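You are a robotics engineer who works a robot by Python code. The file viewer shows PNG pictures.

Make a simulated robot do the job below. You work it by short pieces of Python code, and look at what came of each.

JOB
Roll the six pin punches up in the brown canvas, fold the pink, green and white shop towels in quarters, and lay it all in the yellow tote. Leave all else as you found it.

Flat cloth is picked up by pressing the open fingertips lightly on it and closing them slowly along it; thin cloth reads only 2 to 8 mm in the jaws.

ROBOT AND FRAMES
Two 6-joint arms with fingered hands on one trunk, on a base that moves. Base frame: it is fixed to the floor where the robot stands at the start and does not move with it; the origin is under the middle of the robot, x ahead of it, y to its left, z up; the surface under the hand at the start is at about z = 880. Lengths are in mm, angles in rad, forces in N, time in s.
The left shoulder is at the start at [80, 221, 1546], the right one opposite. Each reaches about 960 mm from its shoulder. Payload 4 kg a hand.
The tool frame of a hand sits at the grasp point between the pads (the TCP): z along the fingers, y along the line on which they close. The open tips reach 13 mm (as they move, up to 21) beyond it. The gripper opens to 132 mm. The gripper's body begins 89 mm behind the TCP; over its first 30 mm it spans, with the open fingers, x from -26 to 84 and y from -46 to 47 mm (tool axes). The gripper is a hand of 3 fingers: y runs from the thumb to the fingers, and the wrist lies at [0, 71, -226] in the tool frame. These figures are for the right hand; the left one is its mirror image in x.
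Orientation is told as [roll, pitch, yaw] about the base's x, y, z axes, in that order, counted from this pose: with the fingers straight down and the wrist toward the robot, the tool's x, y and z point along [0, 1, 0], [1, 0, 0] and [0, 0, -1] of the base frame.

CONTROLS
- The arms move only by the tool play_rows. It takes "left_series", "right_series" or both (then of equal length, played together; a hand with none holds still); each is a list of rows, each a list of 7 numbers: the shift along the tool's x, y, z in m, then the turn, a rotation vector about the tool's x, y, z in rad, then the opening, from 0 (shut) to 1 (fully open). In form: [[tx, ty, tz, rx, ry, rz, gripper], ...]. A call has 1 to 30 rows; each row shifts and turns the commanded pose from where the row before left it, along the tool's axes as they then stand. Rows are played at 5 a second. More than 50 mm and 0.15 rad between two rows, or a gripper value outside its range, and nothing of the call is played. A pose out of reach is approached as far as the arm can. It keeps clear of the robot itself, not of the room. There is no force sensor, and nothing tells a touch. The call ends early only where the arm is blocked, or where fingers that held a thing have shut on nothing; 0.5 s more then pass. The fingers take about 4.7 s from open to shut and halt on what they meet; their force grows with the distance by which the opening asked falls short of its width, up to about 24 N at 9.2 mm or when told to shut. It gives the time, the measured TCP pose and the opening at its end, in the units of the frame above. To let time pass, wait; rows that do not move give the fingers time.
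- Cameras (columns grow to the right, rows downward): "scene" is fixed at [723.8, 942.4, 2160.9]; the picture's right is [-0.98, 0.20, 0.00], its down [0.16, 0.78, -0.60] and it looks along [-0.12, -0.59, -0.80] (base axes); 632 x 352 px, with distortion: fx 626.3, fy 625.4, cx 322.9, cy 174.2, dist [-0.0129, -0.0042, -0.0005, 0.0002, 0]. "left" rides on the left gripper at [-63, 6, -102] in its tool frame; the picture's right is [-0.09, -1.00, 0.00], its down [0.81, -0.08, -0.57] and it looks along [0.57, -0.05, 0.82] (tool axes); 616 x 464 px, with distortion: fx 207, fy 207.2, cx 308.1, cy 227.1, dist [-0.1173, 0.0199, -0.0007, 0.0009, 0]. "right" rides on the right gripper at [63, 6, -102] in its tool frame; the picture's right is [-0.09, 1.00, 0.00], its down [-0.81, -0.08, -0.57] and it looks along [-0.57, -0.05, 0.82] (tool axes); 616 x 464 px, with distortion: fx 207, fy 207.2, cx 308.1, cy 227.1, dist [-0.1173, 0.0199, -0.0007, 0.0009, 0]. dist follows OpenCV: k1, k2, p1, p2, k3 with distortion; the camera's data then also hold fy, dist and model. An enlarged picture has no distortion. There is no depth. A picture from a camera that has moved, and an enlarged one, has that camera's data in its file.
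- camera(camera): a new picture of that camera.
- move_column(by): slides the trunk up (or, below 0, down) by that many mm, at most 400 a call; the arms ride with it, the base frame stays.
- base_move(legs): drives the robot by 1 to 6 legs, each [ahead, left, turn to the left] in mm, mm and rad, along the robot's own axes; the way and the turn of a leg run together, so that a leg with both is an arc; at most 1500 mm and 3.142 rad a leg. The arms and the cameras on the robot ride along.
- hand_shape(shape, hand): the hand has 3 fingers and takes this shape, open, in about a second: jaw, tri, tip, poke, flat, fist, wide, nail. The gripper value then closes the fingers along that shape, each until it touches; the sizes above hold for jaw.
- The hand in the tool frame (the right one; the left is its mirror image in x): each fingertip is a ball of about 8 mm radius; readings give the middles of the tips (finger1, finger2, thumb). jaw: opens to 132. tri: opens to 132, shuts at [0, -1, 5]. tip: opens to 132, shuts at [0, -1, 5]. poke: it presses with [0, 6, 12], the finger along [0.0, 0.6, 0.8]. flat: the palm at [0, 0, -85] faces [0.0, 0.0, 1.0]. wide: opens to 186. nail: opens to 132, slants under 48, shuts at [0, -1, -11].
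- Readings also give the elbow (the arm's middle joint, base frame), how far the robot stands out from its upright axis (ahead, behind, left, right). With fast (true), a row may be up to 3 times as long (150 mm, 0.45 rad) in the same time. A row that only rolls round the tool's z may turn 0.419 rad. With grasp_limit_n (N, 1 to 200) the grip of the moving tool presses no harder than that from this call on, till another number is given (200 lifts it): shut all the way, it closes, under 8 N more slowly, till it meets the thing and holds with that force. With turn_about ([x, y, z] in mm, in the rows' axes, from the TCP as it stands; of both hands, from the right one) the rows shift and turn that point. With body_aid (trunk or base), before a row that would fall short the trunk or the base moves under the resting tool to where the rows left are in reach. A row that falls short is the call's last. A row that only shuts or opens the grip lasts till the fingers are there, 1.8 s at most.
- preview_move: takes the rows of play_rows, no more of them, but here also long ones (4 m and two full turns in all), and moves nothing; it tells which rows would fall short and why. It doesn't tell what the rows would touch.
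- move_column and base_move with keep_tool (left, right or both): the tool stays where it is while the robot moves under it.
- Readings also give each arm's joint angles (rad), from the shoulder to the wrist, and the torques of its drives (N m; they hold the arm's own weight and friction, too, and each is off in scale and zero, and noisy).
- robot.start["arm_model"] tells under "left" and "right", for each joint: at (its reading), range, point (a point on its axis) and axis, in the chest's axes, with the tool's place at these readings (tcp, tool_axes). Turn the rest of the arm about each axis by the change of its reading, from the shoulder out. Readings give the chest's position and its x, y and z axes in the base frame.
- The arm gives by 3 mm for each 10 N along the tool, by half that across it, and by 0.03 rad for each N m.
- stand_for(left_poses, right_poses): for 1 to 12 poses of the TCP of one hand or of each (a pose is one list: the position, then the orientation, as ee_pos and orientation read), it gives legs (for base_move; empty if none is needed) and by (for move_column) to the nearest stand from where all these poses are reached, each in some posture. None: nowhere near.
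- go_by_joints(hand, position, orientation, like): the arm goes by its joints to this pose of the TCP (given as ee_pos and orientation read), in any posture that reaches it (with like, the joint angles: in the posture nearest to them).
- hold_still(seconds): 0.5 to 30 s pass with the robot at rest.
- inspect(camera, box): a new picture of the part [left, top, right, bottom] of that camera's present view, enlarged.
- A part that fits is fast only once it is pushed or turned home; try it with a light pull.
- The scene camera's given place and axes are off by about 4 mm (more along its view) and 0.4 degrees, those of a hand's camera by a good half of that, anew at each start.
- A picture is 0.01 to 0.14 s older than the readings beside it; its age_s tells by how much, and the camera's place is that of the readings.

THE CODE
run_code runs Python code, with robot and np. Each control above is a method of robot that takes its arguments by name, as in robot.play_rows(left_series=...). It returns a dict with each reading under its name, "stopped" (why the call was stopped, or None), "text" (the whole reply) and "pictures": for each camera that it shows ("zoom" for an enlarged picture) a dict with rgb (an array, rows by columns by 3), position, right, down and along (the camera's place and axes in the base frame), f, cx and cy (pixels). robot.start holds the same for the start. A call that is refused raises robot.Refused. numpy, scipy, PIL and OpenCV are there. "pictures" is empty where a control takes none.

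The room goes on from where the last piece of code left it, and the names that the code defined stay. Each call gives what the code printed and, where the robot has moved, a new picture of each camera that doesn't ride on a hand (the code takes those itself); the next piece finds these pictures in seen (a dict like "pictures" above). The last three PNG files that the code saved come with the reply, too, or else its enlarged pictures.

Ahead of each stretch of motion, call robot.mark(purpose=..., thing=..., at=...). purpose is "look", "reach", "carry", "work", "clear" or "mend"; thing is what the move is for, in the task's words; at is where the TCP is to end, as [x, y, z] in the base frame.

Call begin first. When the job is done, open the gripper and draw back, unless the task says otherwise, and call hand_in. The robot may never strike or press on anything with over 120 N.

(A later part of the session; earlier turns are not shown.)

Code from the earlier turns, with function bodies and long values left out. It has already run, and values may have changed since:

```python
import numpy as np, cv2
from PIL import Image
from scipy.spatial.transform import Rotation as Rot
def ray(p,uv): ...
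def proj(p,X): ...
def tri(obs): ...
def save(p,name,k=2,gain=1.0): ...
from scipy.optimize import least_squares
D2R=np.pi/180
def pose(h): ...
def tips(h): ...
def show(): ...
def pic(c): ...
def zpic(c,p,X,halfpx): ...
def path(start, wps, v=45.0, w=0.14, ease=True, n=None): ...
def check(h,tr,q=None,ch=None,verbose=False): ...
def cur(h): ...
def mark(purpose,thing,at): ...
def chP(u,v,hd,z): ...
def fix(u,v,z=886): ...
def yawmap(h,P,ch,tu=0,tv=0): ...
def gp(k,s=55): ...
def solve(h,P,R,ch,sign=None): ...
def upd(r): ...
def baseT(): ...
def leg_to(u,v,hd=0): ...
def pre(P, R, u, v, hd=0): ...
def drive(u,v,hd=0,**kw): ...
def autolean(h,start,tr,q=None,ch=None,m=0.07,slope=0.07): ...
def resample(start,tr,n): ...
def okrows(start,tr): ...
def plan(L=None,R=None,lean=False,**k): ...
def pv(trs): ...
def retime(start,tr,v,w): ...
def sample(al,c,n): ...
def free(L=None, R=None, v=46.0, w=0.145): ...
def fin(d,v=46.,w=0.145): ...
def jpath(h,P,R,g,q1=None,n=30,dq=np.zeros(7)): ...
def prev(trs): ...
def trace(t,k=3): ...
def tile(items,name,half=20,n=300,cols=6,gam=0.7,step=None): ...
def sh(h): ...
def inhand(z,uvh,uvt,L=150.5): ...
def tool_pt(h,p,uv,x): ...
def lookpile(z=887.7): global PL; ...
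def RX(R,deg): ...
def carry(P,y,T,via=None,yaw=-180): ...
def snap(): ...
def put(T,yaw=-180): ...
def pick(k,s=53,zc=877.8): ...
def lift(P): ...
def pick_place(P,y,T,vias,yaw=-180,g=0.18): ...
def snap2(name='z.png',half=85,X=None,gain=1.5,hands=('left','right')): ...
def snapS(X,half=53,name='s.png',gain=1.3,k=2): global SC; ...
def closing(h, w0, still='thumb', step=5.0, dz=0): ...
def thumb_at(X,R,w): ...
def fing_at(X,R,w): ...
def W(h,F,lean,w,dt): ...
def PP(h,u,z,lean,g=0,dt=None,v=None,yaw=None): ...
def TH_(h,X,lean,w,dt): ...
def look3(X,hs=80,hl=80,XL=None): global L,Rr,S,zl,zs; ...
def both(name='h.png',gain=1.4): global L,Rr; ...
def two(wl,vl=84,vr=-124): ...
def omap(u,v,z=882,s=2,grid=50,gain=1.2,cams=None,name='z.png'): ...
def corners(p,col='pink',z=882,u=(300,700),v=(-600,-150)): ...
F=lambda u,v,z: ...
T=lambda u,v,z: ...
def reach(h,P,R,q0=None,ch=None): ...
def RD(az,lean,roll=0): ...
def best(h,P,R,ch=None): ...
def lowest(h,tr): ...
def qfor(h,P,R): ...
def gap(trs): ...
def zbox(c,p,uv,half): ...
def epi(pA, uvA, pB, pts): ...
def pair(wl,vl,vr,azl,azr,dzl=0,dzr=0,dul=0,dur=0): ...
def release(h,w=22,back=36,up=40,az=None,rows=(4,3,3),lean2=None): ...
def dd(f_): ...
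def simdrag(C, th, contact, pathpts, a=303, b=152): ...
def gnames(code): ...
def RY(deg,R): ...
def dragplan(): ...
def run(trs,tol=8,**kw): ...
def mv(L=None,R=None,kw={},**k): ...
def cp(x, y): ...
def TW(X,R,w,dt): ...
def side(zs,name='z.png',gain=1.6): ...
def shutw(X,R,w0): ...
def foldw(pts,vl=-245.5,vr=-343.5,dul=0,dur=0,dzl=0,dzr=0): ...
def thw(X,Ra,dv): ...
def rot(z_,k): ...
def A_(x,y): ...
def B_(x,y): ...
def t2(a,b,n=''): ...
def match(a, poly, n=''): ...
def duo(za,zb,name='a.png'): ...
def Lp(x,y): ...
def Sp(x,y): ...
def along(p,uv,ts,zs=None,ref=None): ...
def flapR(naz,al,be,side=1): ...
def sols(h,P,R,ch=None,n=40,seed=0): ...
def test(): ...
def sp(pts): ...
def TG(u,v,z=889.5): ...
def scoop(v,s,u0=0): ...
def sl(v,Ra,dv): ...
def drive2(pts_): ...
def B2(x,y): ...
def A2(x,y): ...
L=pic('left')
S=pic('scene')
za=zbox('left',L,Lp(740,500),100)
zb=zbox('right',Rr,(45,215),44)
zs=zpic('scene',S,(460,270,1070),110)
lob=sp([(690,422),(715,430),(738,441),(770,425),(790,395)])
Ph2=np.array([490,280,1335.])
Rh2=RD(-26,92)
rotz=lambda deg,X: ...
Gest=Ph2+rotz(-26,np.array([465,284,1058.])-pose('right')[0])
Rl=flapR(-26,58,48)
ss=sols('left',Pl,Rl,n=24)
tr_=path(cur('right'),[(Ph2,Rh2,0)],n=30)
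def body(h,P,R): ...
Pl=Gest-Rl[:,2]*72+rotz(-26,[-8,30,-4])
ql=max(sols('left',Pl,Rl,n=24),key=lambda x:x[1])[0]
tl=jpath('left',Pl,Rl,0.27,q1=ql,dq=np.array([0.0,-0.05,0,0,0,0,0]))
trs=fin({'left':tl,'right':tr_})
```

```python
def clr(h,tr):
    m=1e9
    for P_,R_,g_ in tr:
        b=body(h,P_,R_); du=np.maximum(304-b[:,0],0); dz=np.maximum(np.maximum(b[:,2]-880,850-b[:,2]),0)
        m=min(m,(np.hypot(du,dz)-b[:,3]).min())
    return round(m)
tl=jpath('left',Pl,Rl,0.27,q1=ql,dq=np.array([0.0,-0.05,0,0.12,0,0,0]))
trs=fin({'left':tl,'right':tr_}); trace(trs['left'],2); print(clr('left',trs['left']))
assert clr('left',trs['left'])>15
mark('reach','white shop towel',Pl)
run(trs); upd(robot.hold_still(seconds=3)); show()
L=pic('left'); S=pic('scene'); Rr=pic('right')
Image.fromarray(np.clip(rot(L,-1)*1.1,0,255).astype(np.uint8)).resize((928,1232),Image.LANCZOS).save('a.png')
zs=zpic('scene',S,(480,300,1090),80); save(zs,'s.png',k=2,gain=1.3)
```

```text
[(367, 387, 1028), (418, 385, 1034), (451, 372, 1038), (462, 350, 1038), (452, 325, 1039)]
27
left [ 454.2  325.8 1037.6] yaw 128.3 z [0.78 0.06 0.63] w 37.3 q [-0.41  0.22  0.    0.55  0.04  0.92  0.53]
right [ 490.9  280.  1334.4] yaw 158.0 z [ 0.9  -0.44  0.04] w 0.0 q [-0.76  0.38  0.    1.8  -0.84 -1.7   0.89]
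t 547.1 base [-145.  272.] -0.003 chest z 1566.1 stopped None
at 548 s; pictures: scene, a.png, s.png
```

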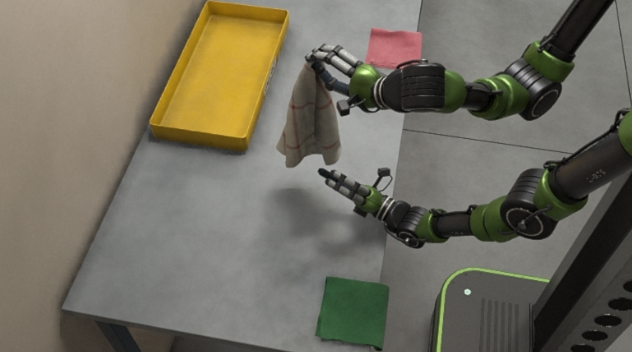

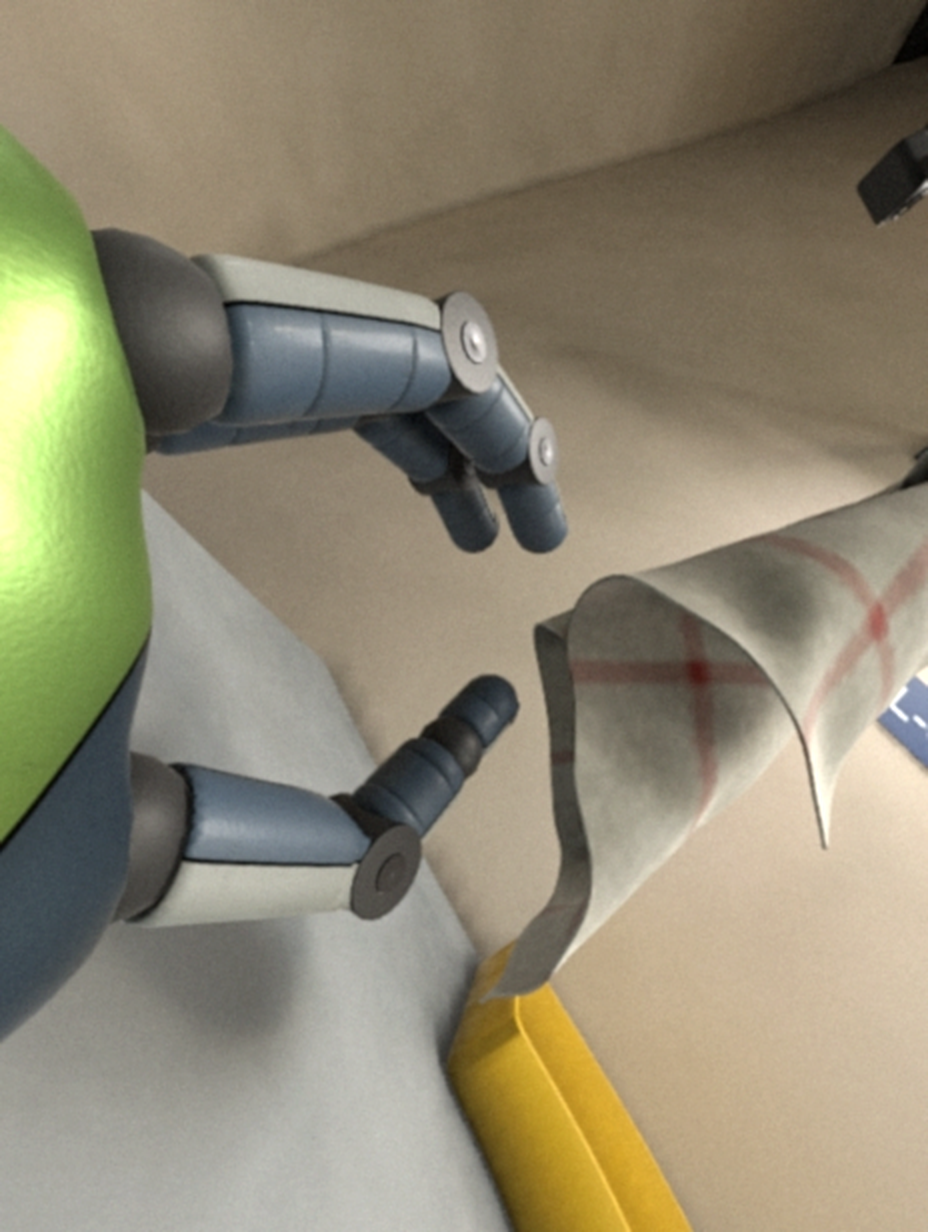

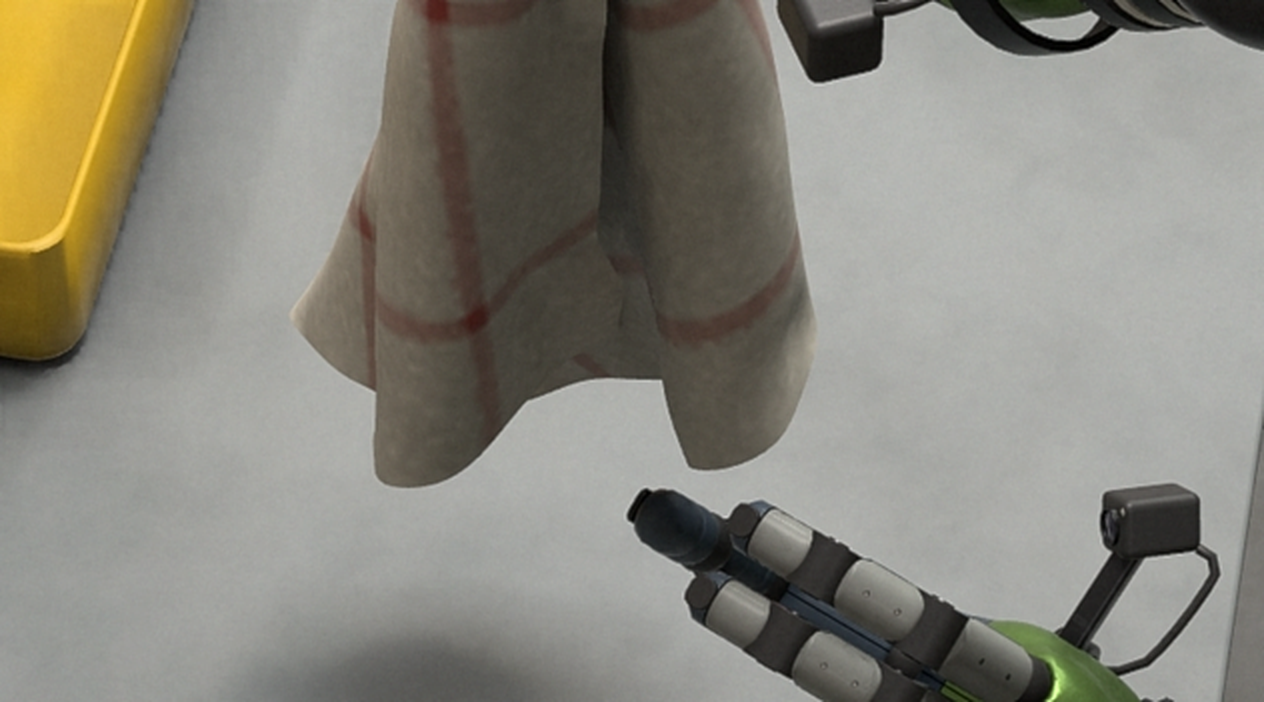

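```python
print(proj(Rr,np.array([495,280,1090.])))
zb=zpic('right',Rr,(498,290,1110),55); zs=zpic('scene',S,(495,295,1090),53)
Image.fromarray(np.clip(rot(zb,1)*1.8,0,255).astype(np.uint8)).resize((928,1232),Image.LANCZOS).save('b.png')
save(zs,'s.png',k=2,gain=1.6)
```

```text
[  3.44006504 242.29611227]
at 551 s; pictures: b.png, s.png
```

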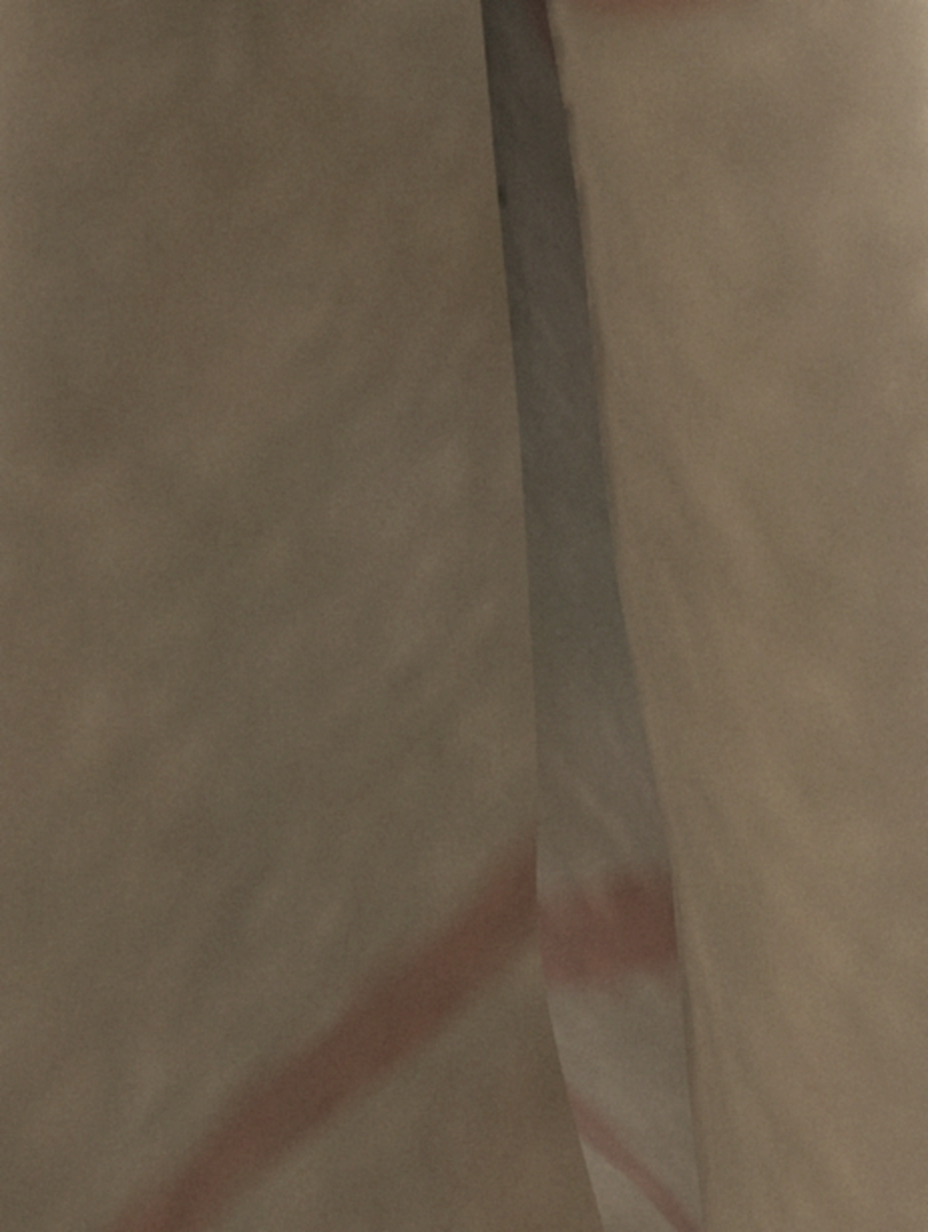

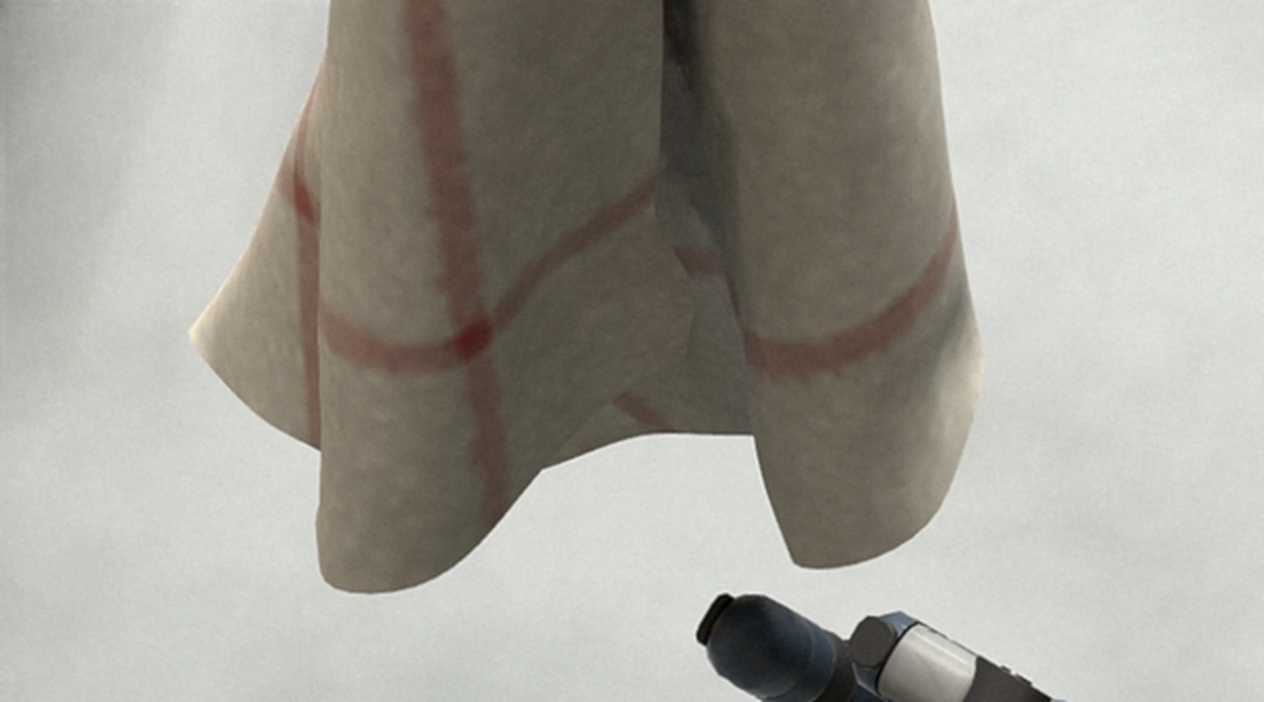

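```python
X1=tri([B_(537,878),Sp(655,188)]); print('stripe@hem',X1)
st=sp([(655,188),(600,222),(545,262),(505,310),(475,338)])
for b in ((400,1010),(280,1095),(160,1205)): print(epi(zb,B_(*b)[1],zs,st))
def onz(c,z):
    o_=np.array(c[0]['position']); d_=ray(*c)[0]; return o_+d_*(z-o_[2])/d_[2]
zD=X1[0][2]-50
for nm,p_,z_ in (('D',(686,357),zD),('hem20',(630,390),zD),('hem',(545,465),zD+1),('hem stripe',(497,520),zD+1),('lobe tip',(797,565),zD-10),('lobe wall',(755,437),zD+5),('lobe near',(935,520),zD)):
    print(nm,onz(Sp(*p_),z_).round(1))
print(pose('left')[0],tips('left').round())
```

```text
stripe@hem (array([ 493.19175009,  284.43952538, 1125.7455379 ]), [np.float64(0.2952925774718631), np.float64(0.29529257747191173)])
(array([ 493.1,  302.3, 1143.5]), np.float64(0.1))
(array([ 500.2,  307. , 1139.6]), np.float64(0.0))
(array([ 504.8,  314. , 1139.9]), np.float64(0.0))
D [ 488.3  282.2 1075.7]
hem20 [ 497.1  292.  1075.7]
hem [ 508.8  313.3 1076.7]
hem stripe [ 514.8  327.7 1076.7]
lobe tip [ 460.   319.  1065.7]
lobe wall [ 471.2  302.5 1080.7]
lobe near [ 435.6  311.4 1075.7]
[ 454.15162065  325.75688091 1037.6       ] [[ 440.  334. 1061.]
 [ 449.  353. 1049.]
 [ 472.  308. 1025.]]
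at 551 s; pictures: none, as the robot has not moved
```

```python
D=np.array([488.8,278.5,1070]); n_=np.array([.79,-.62,0]); t_=np.array([.62,.79,0]); k_=np.array([0,0,1.])
NT=lambda a,b,c: D+a*n_+b*t_+c*k_
Rl2=flapR(-33,58,48)
print(NT(-20,18,-30))
trs=plan(L=[TW(NT(-15,18,-28),Rl2,32,-2),TW(NT(10,17,-14),Rl2,30,-2.5),TW(NT(14,16,9),Rl2,28,-2.5)])
mark('reach','white shop towel',trs['left'][-1][0])
run(trs); show()
L=pic('left'); S=pic('scene'); zs=zpic('scene',S,(495,295,1090),53); save(zs,'s.png',k=2,gain=1.6)
Image.fromarray(np.clip(rot(L,-1)*1.2,0,255).astype(np.uint8)).resize((696,924),Image.LANCZOS).save('a.png')
```

```text
[ 484.16  305.12 1040.  ]
left [ 498.5  298.9 1088.5] yaw 121.1 z [ 0.78 -0.04  0.63] w 28.6 q [-0.36  0.2   0.    0.8  -0.21  0.7   0.74]
right [ 490.8  280.1 1334.5] yaw 158.1 z [ 0.9  -0.44  0.04] w 0.0 q [-0.76  0.38  0.    1.8  -0.84 -1.7   0.89]
t 553.5 base [-145.  272.] -0.003 chest z 1566.1 stopped None
at 554 s; pictures: scene, s.png, a.png
```

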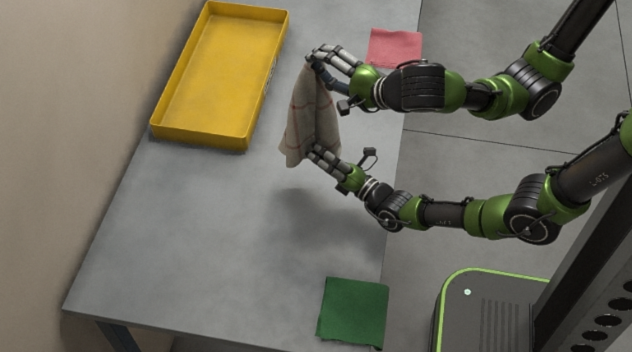

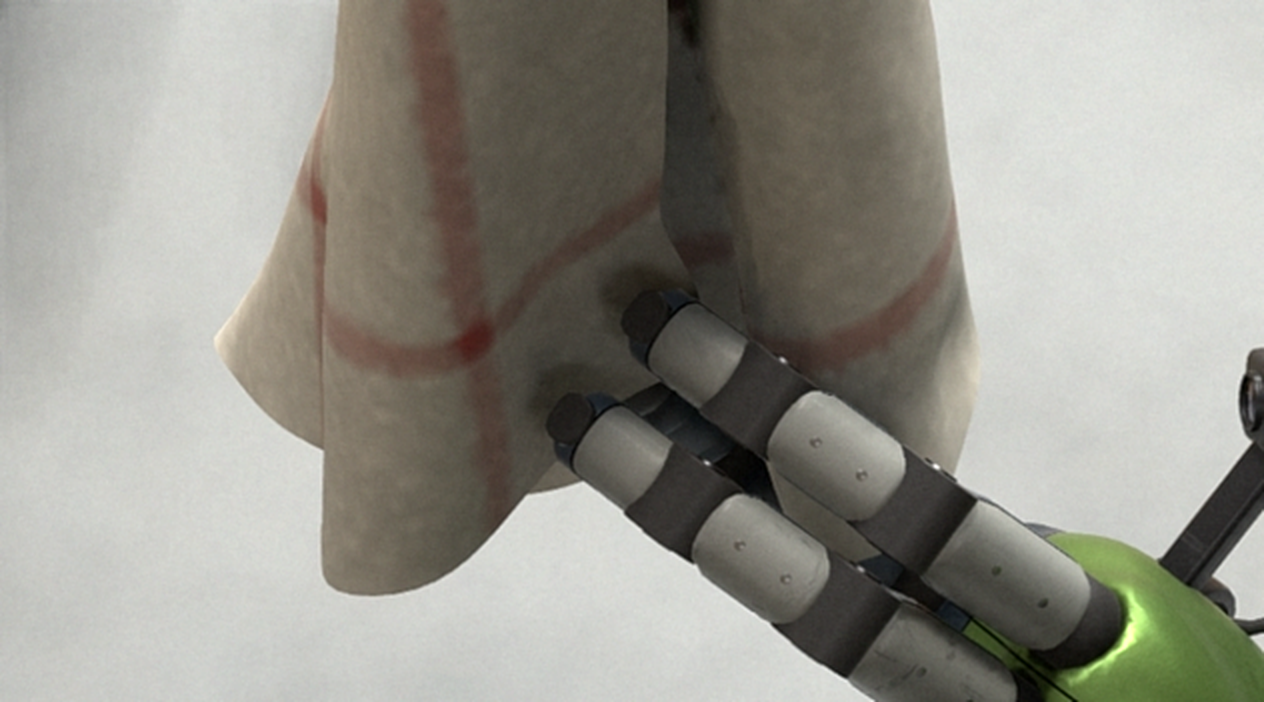

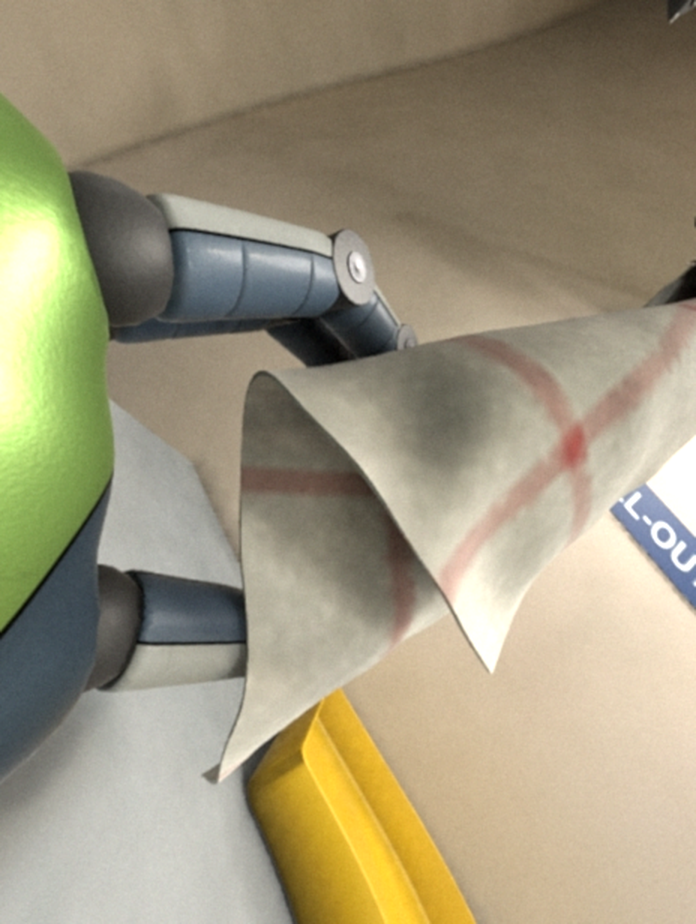

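```python
mark('work','white shop towel',cur('left')[0])
mv(L=[(None,None,14/132,-2),(None,None,0,-2),(None,None,0,-3)]); show()
S=pic('scene'); zs=zpic('scene',S,(495,295,1090),53); save(zs,'s.png',k=2,gain=1.6)
vc=285
PLs=np.array([430,vc+123,1225.]); PRs=np.array([430,vc-123,1225.]); RLs=RD(-45,88); RRs=RD(40,88)
ql=[q for q,m in sols('left',PLs,RLs,n=16) if q[5]<0 and abs(q[4])<1.5][0]; print(ql.round(2))
tr_=path(cur('right'),[((455,215,1310),RD(8,89),0),(PRs,RRs,0)],n=30)
for dq in ([0,0,0,0,0,0,0],[0.06,-0.04,0,-0.03,0,0,0],[0.12,-0.06,0,-0.03,0,0,0]):
    tl=jpath('left',PLs,RLs,0,q1=ql,dq=np.array(dq,float))
    trs=fin({'left':tl,'right':tr_})
    ds=[round(np.linalg.norm(a[0]-b[0])) for a,b in zip(trs['left'],trs['right'])]
    print(dq,len(trs['left']),gap(trs),ds,prev(trs)); trace(trs['left'],2)
```

```text
left [ 498.4  298.9 1088.5] yaw 121.1 z [ 0.78 -0.04  0.63] w 7.8 q [-0.36  0.2   0.    0.8  -0.21  0.7   0.74]
right [ 490.9  280.  1334.4] yaw 157.8 z [ 0.9  -0.44  0.04] w 0.0 q [-0.76  0.38  0.    1.8  -0.84 -1.7   0.89]
t 557.0 base [-145.  272.] -0.003 chest z 1566.1 stopped None
[ 0.22 -0.05  0.    2.07  0.68 -1.5  -0.87]
[0, 0, 0, 0, 0, 0, 0] 12 140 [248, 257, 271, 289, 306, 315, 312, 299, 281, 263, 250, 246] True
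[(518, 322, 1094), (555, 373, 1103), (577, 423, 1114), (565, 444, 1136), (524, 435, 1171), (465, 416, 1208)]
[0.06, -0.04, 0, -0.03, 0, 0, 0] 12 150 [259, 277, 301, 327, 351, 362, 355, 333, 306, 279, 257, 246] True
[(514, 330, 1085), (542, 396, 1076), (558, 458, 1072), (548, 479, 1097), (512, 455, 1147), (462, 422, 1201)]
[0.12, -0.06, 0, -0.03, 0, 0, 0] 13 154 [261, 283, 311, 341, 370, 391, 392, 374, 346, 315, 286, 261, 246] True
[(512, 334, 1083), (536, 409, 1070), (549, 481, 1061), (543, 515, 1076), (519, 489, 1123), (481, 448, 1176), (430, 408, 1225)]
at 558 s; pictures: scene, s.png
```

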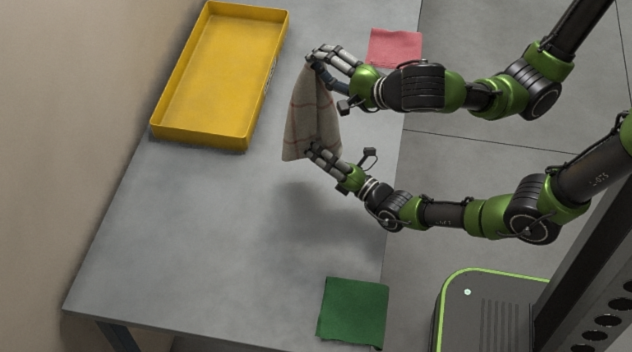

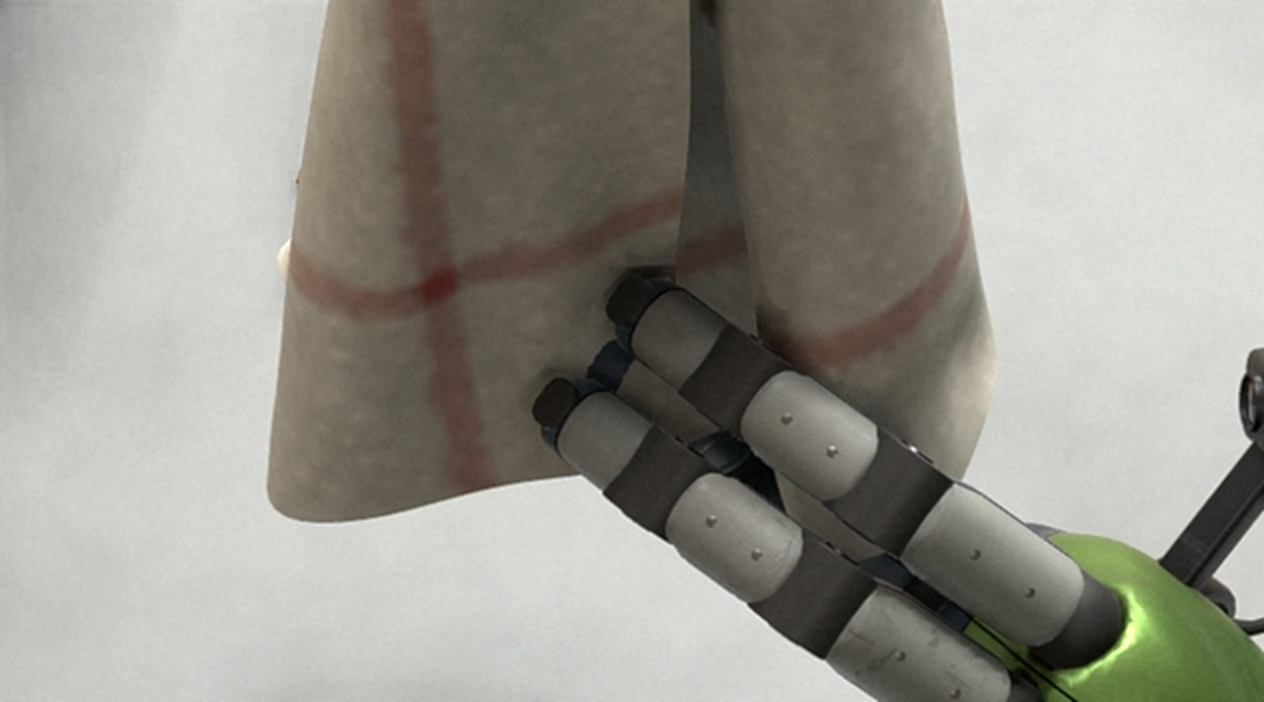

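```python
def cost(x):
    tl=jpath('left',PLs,RLs,0,q1=ql,dq=np.array([x[0],x[1],0,x[2],0,0,0]))
    t=fin({'left':tl,'right':tr_})
    ds=np.array([np.linalg.norm(a[0]-b[0]) for a,b in zip(t['left'],t['right'])]); us=np.array([a[0][0] for a in t['left']])
    s=np.linspace(0,1,len(ds)+1)[1:]; tgt=246-30*np.sin(np.pi*s)
    return np.r_[np.interp(np.linspace(0,1,10),s,ds-tgt),np.interp(np.linspace(0,1,10),s,us-500)*0.1,np.array(x)*30]
r_=least_squares(cost,[-0.05,0,0.1],diff_step=0.2,max_nfev=12); x=r_.x; print(x)
tl=jpath('left',PLs,RLs,0,q1=ql,dq=np.array([x[0],x[1],0,x[2],0,0,0]))
trs=fin({'left':tl,'right':tr_})
ds=[round(np.linalg.norm(a[0]-b[0])) for a,b in zip(trs['left'],trs['right'])]
print(len(trs['left']),gap(trs),ds); trace(trs['left'],2)
assert gap(trs)>45 and max(ds)<=248
mark('work','white shop towel',PLs)
run(trs); upd(robot.hold_still(seconds=1.0)); show()
both(gain=1.1); S=pic('scene'); zs=zpic('scene',S,(450,vc+20,1080),170); save(zs,'s.png',k=2,gain=1.2)
```

```text
[-0.11766597 -0.12826407  0.2140208 ]
10 112 [234, 224, 220, 220, 222, 222, 221, 222, 228, 246]
[(506, 312, 1105), (522, 346, 1139), (521, 373, 1168), (498, 386, 1192), (457, 397, 1215)]
left [ 431.9  407.6 1223.5] yaw -46.8 z [ 0.71 -0.71 -0.03] w 7.0 q [ 0.22 -0.06  0.    2.07  0.68 -1.49 -0.87]
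right [ 430.8  160.9 1224.3] yaw 43.8 z [ 0.77  0.64 -0.04] w 0.0 q [ 0.09 -0.11  0.    2.13  0.56 -1.39 -0.71]
t 562.2 base [-145.  272.] -0.003 chest z 1566.1 stopped None
at 563 s; pictures: scene, h.png, s.png
```

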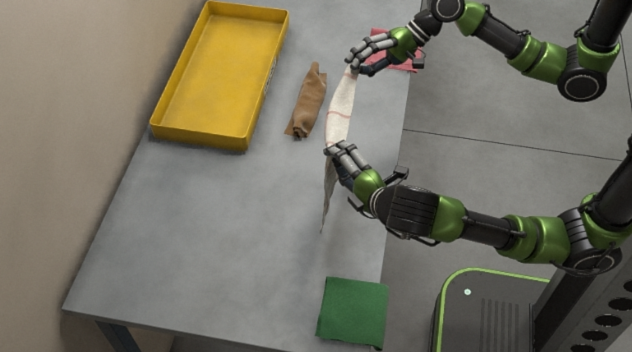

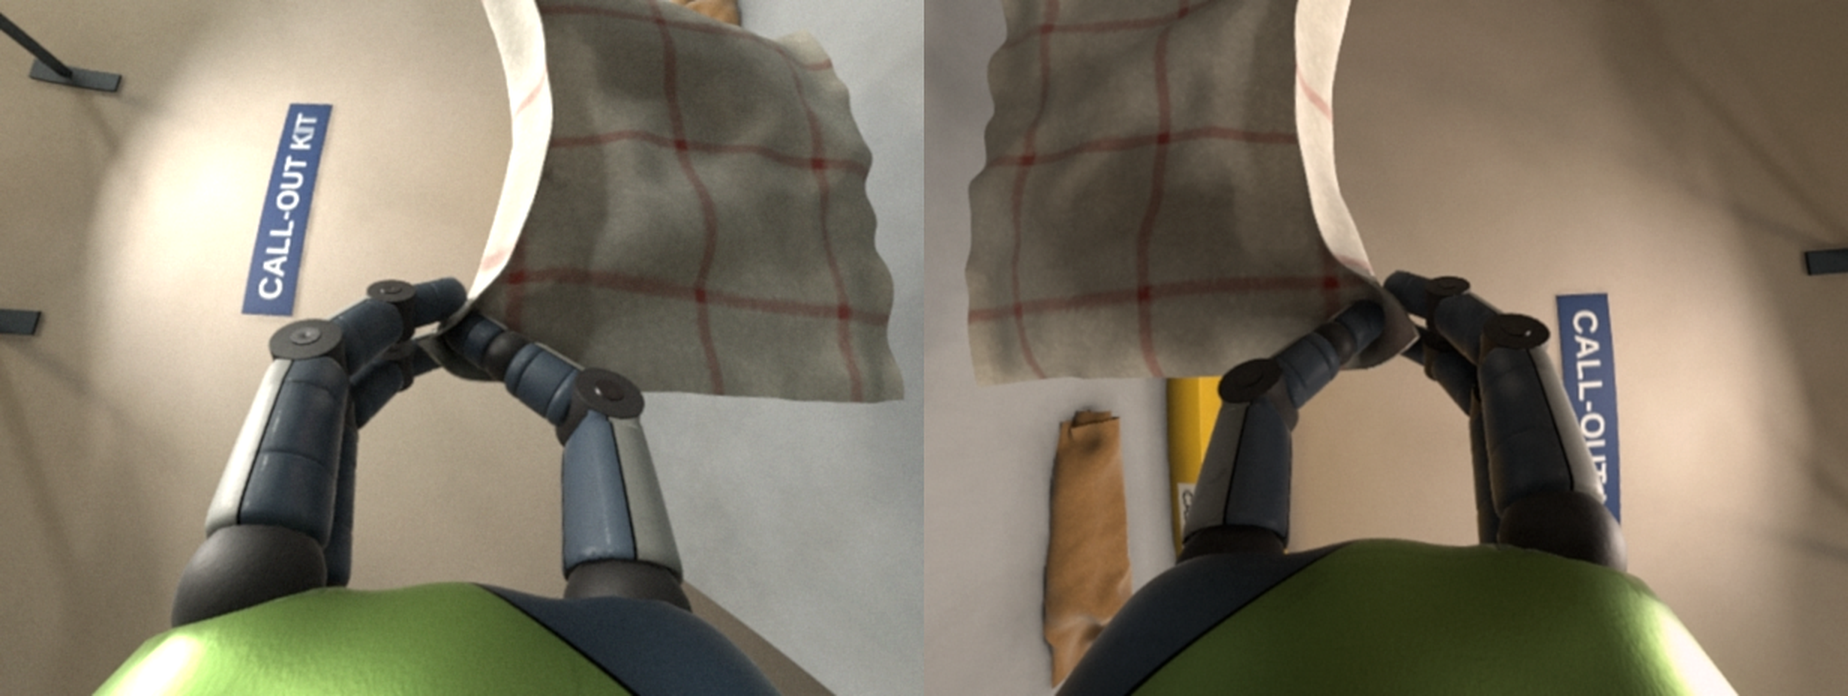

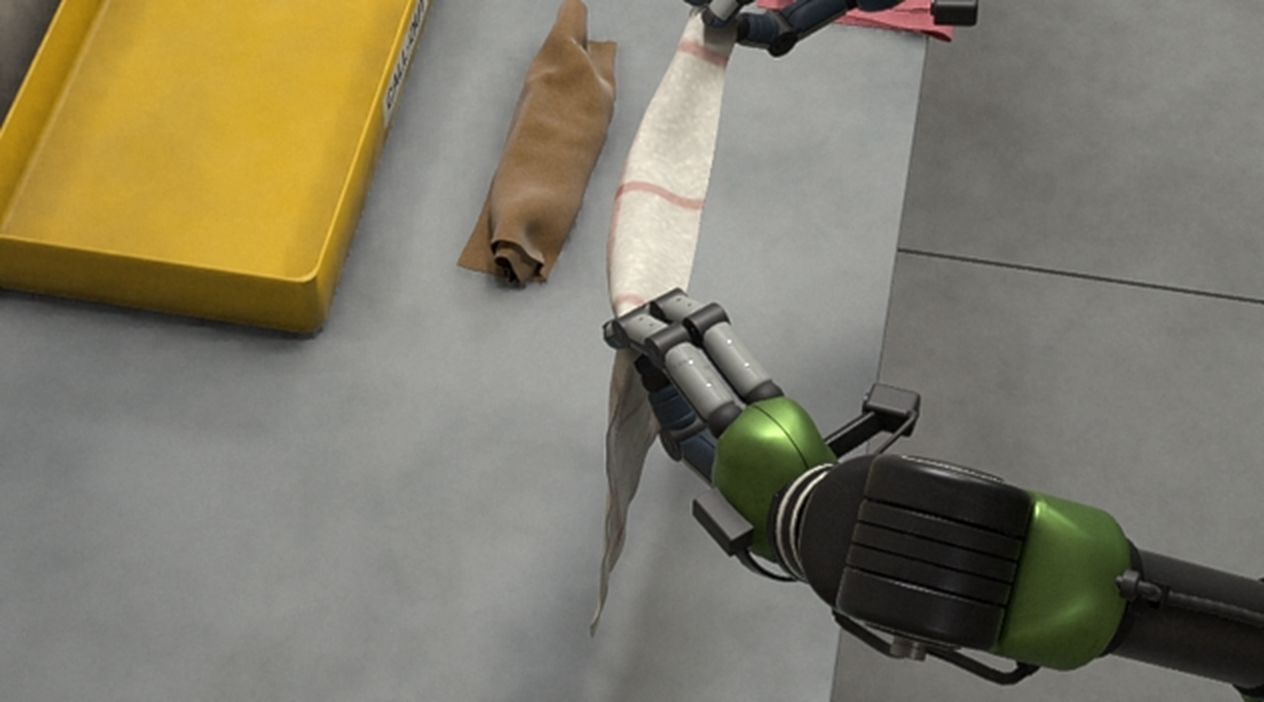

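```python
print('LL',tri([cp(903,400),Sp(593,634)])); print('LR',tri([cp(812,33),cp(978,387)]))
print('hem mid',tri([cp(546,85),cp(1297,72)]),tri([cp(546,85),Sp(703,205)]))
print('crosses',tri([cp(682,145),cp(1163,138)]),tri([cp(818,163),cp(1028,160)]))
for a in ((514,278),(700,295),(845,313)):
    c_,uv=cp(*a); o_=np.array(c_['position']); d_=ray(c_,uv)[0]; print((o_+d_*(450-o_[0])/d_[0]).round())
```

```text
LL (array([448.48389655, 430.95113097, 961.74902201]), [np.float64(2.825665944453985), np.float64(2.8256659444538816)])
LR (array([456.41282209, 137.55499936, 941.2046319 ]), [np.float64(0.1634241461503825), np.float64(0.1634241461505867)])
hem mid (array([ 426.24231942,  286.09246704, 1185.82728446]), [np.float64(0.7190031074391978), np.float64(0.7190031074391621)]) (array([ 421.07004353,  283.83295694, 1188.53036866]), [np.float64(6.082849758165012), np.float64(6.082849758165001)])
crosses (array([ 448.7950616 ,  284.08136604, 1091.93458857]), [np.float64(0.8007238053707237), np.float64(0.8007238053705502)]) (array([441.69094028, 283.13248973, 994.4169528 ]), [np.float64(0.7513491687308064), np.float64(0.7513491687307626)])
[ 450.  379. 1196.]
[ 450.  379. 1094.]
[450. 380. 984.]
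at 563 s; pictures: none, as the robot has not moved
```

```python
vc=297; vl,vr=vc+130,vc-130
d_=pair([(408,1190,86,0,-3),(420,1163,84,0,-2),(498,1092,75,0,-4),(610,998,64,0,-6)],vl,vr,-45,40,dzl=-5)
trs=plan(**d_); print([check(h_,trs[h_]) for h_ in trs])
mark('work','white shop towel',(610,vr,998))
run(trs); show()
both(gain=1.1); S=pic('scene'); omap((360,700),(90,500),cams=[L,Rr,S],s=1.5,gain=1.1)
```

```text
[{'err': np.float64(0.0), 'jump': np.float64(0.19), 'margin': np.float64(0.5), 'q': array([ 0.11,  0.56,  0.  ,  0.79,  0.36, -1.1 , -1.02])}, {'err': np.float64(0.0), 'jump': np.float64(0.17), 'margin': np.float64(0.44), 'q': array([-0.02,  0.5 ,  0.  ,  0.9 ,  0.29, -1.09, -0.78])}]
left [611.6 426.8 991.7] yaw -44.9 z [ 0.64 -0.63 -0.44] w 7.0 q [ 0.1   0.54  0.    0.83  0.36 -1.11 -1.  ]
right [610.4 166.3 998.2] yaw 40.4 z [ 0.69  0.58 -0.43] w 0.0 q [-0.01  0.48  0.    0.94  0.3  -1.1  -0.78]
t 566.4 base [-145.  272.] -0.003 chest z 1566.1 stopped None
at 566 s; pictures: scene, h.png, _o.png, z.png
```

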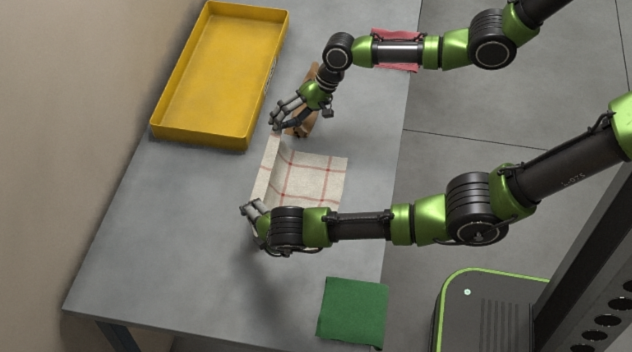

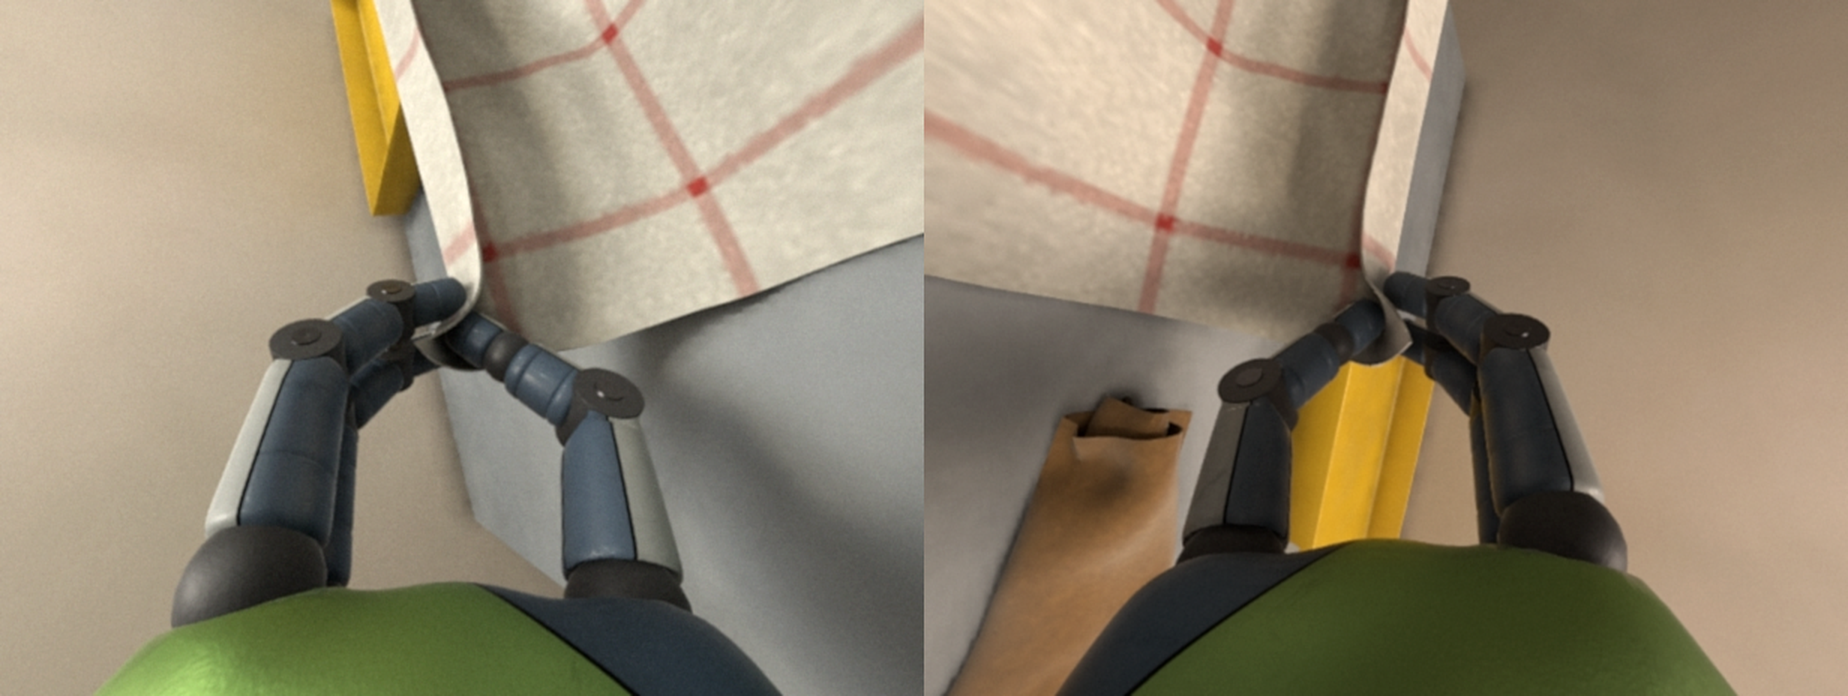

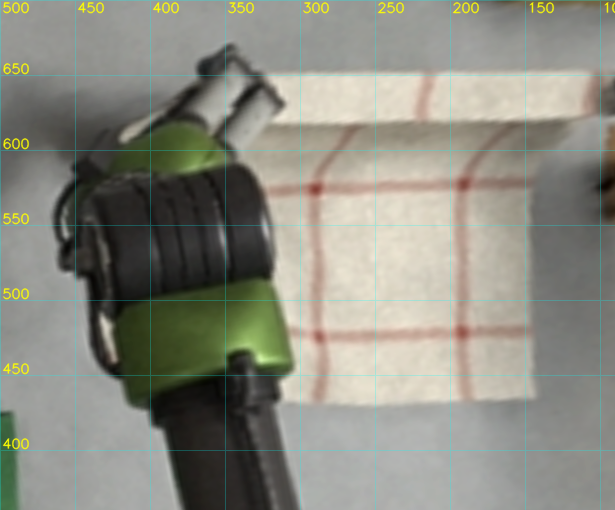

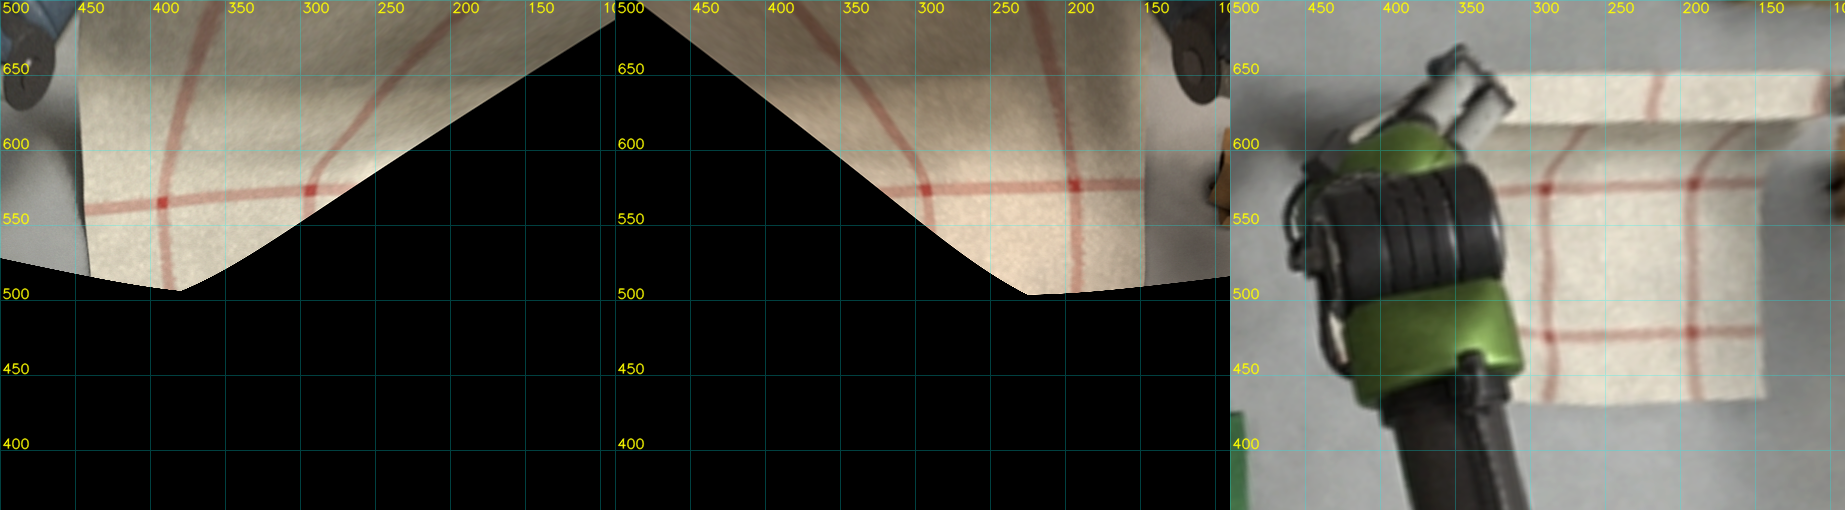

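```python
vl,vr=vc+123,vc-136
d_=pair([(562,993,60,0,-2),(509,958,53,0,-3),(471,923,46,0,-3),(452,904,45,0,-2)],vl,vr,-45,40,dul=-5)
mark('work','white shop towel',(452,vr,904))
mv(**d_); show()
both(gain=1.1); S=pic('scene'); omap((370,650),(100,480),cams=[L,Rr,S],s=1.6,gain=1.1)
```

```text
left [448.6 419.7 902.4] yaw -44.9 z [ 0.5  -0.5  -0.71] w 6.9 q [ 0.02  0.16  0.    1.26  0.06 -1.36 -0.81]
right [453.3 160.7 903.9] yaw 40.1 z [ 0.54  0.45 -0.71] w 0.0 q [-0.1   0.17  0.    1.26  0.05 -1.35 -0.61]
t 569.5 base [-145.  272.] -0.003 chest z 1566.1 stopped None
at 570 s; pictures: scene, h.png, _o.png, z.png
```

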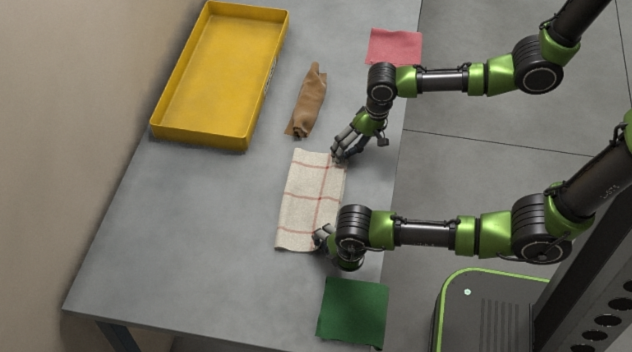

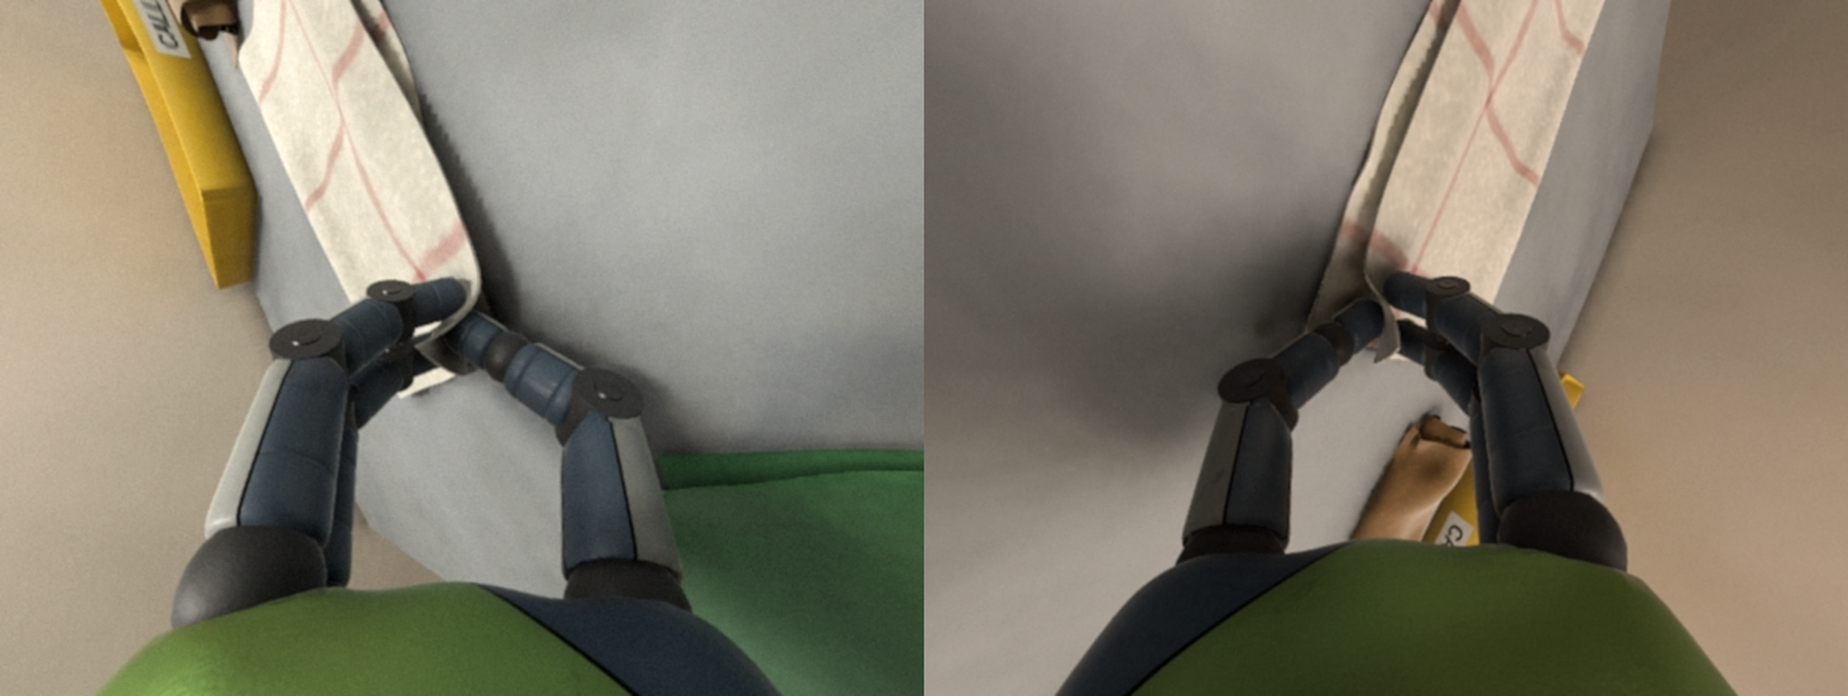

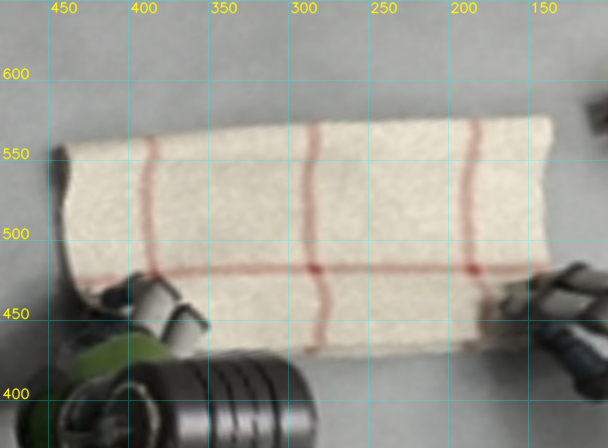

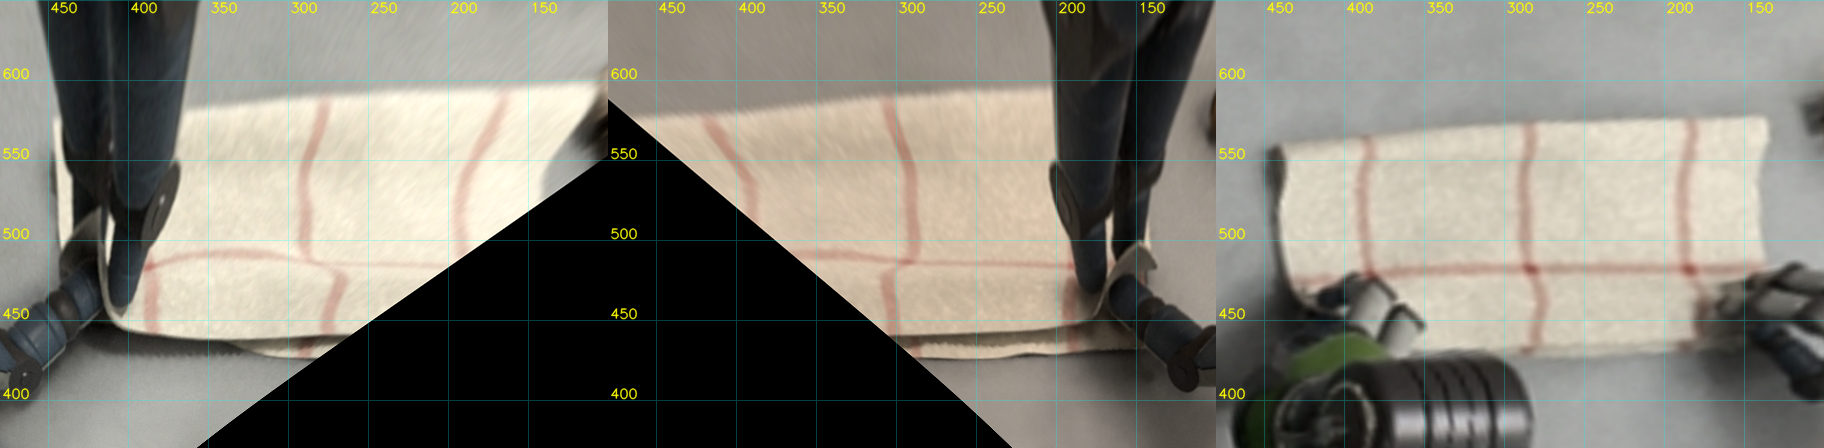

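```python
za=zpic('left',L,(445,390,882),90); zs=zpic('scene',S,(490,410,890),53)
Image.fromarray(np.clip(rot(za,-1)*1.6,0,255).astype(np.uint8)).resize((928,1232),Image.LANCZOS).save('a.png')
save(zs,'s.png',k=2,gain=1.5)
zb=zpic('right',Rr,(445,340,882),45)
Image.fromarray(np.clip(rot(zb,1)*1.6,0,255).astype(np.uint8)).resize((696,924),Image.LANCZOS).save('b.png')
```

```text
at 570 s; pictures: a.png, s.png, b.png
```

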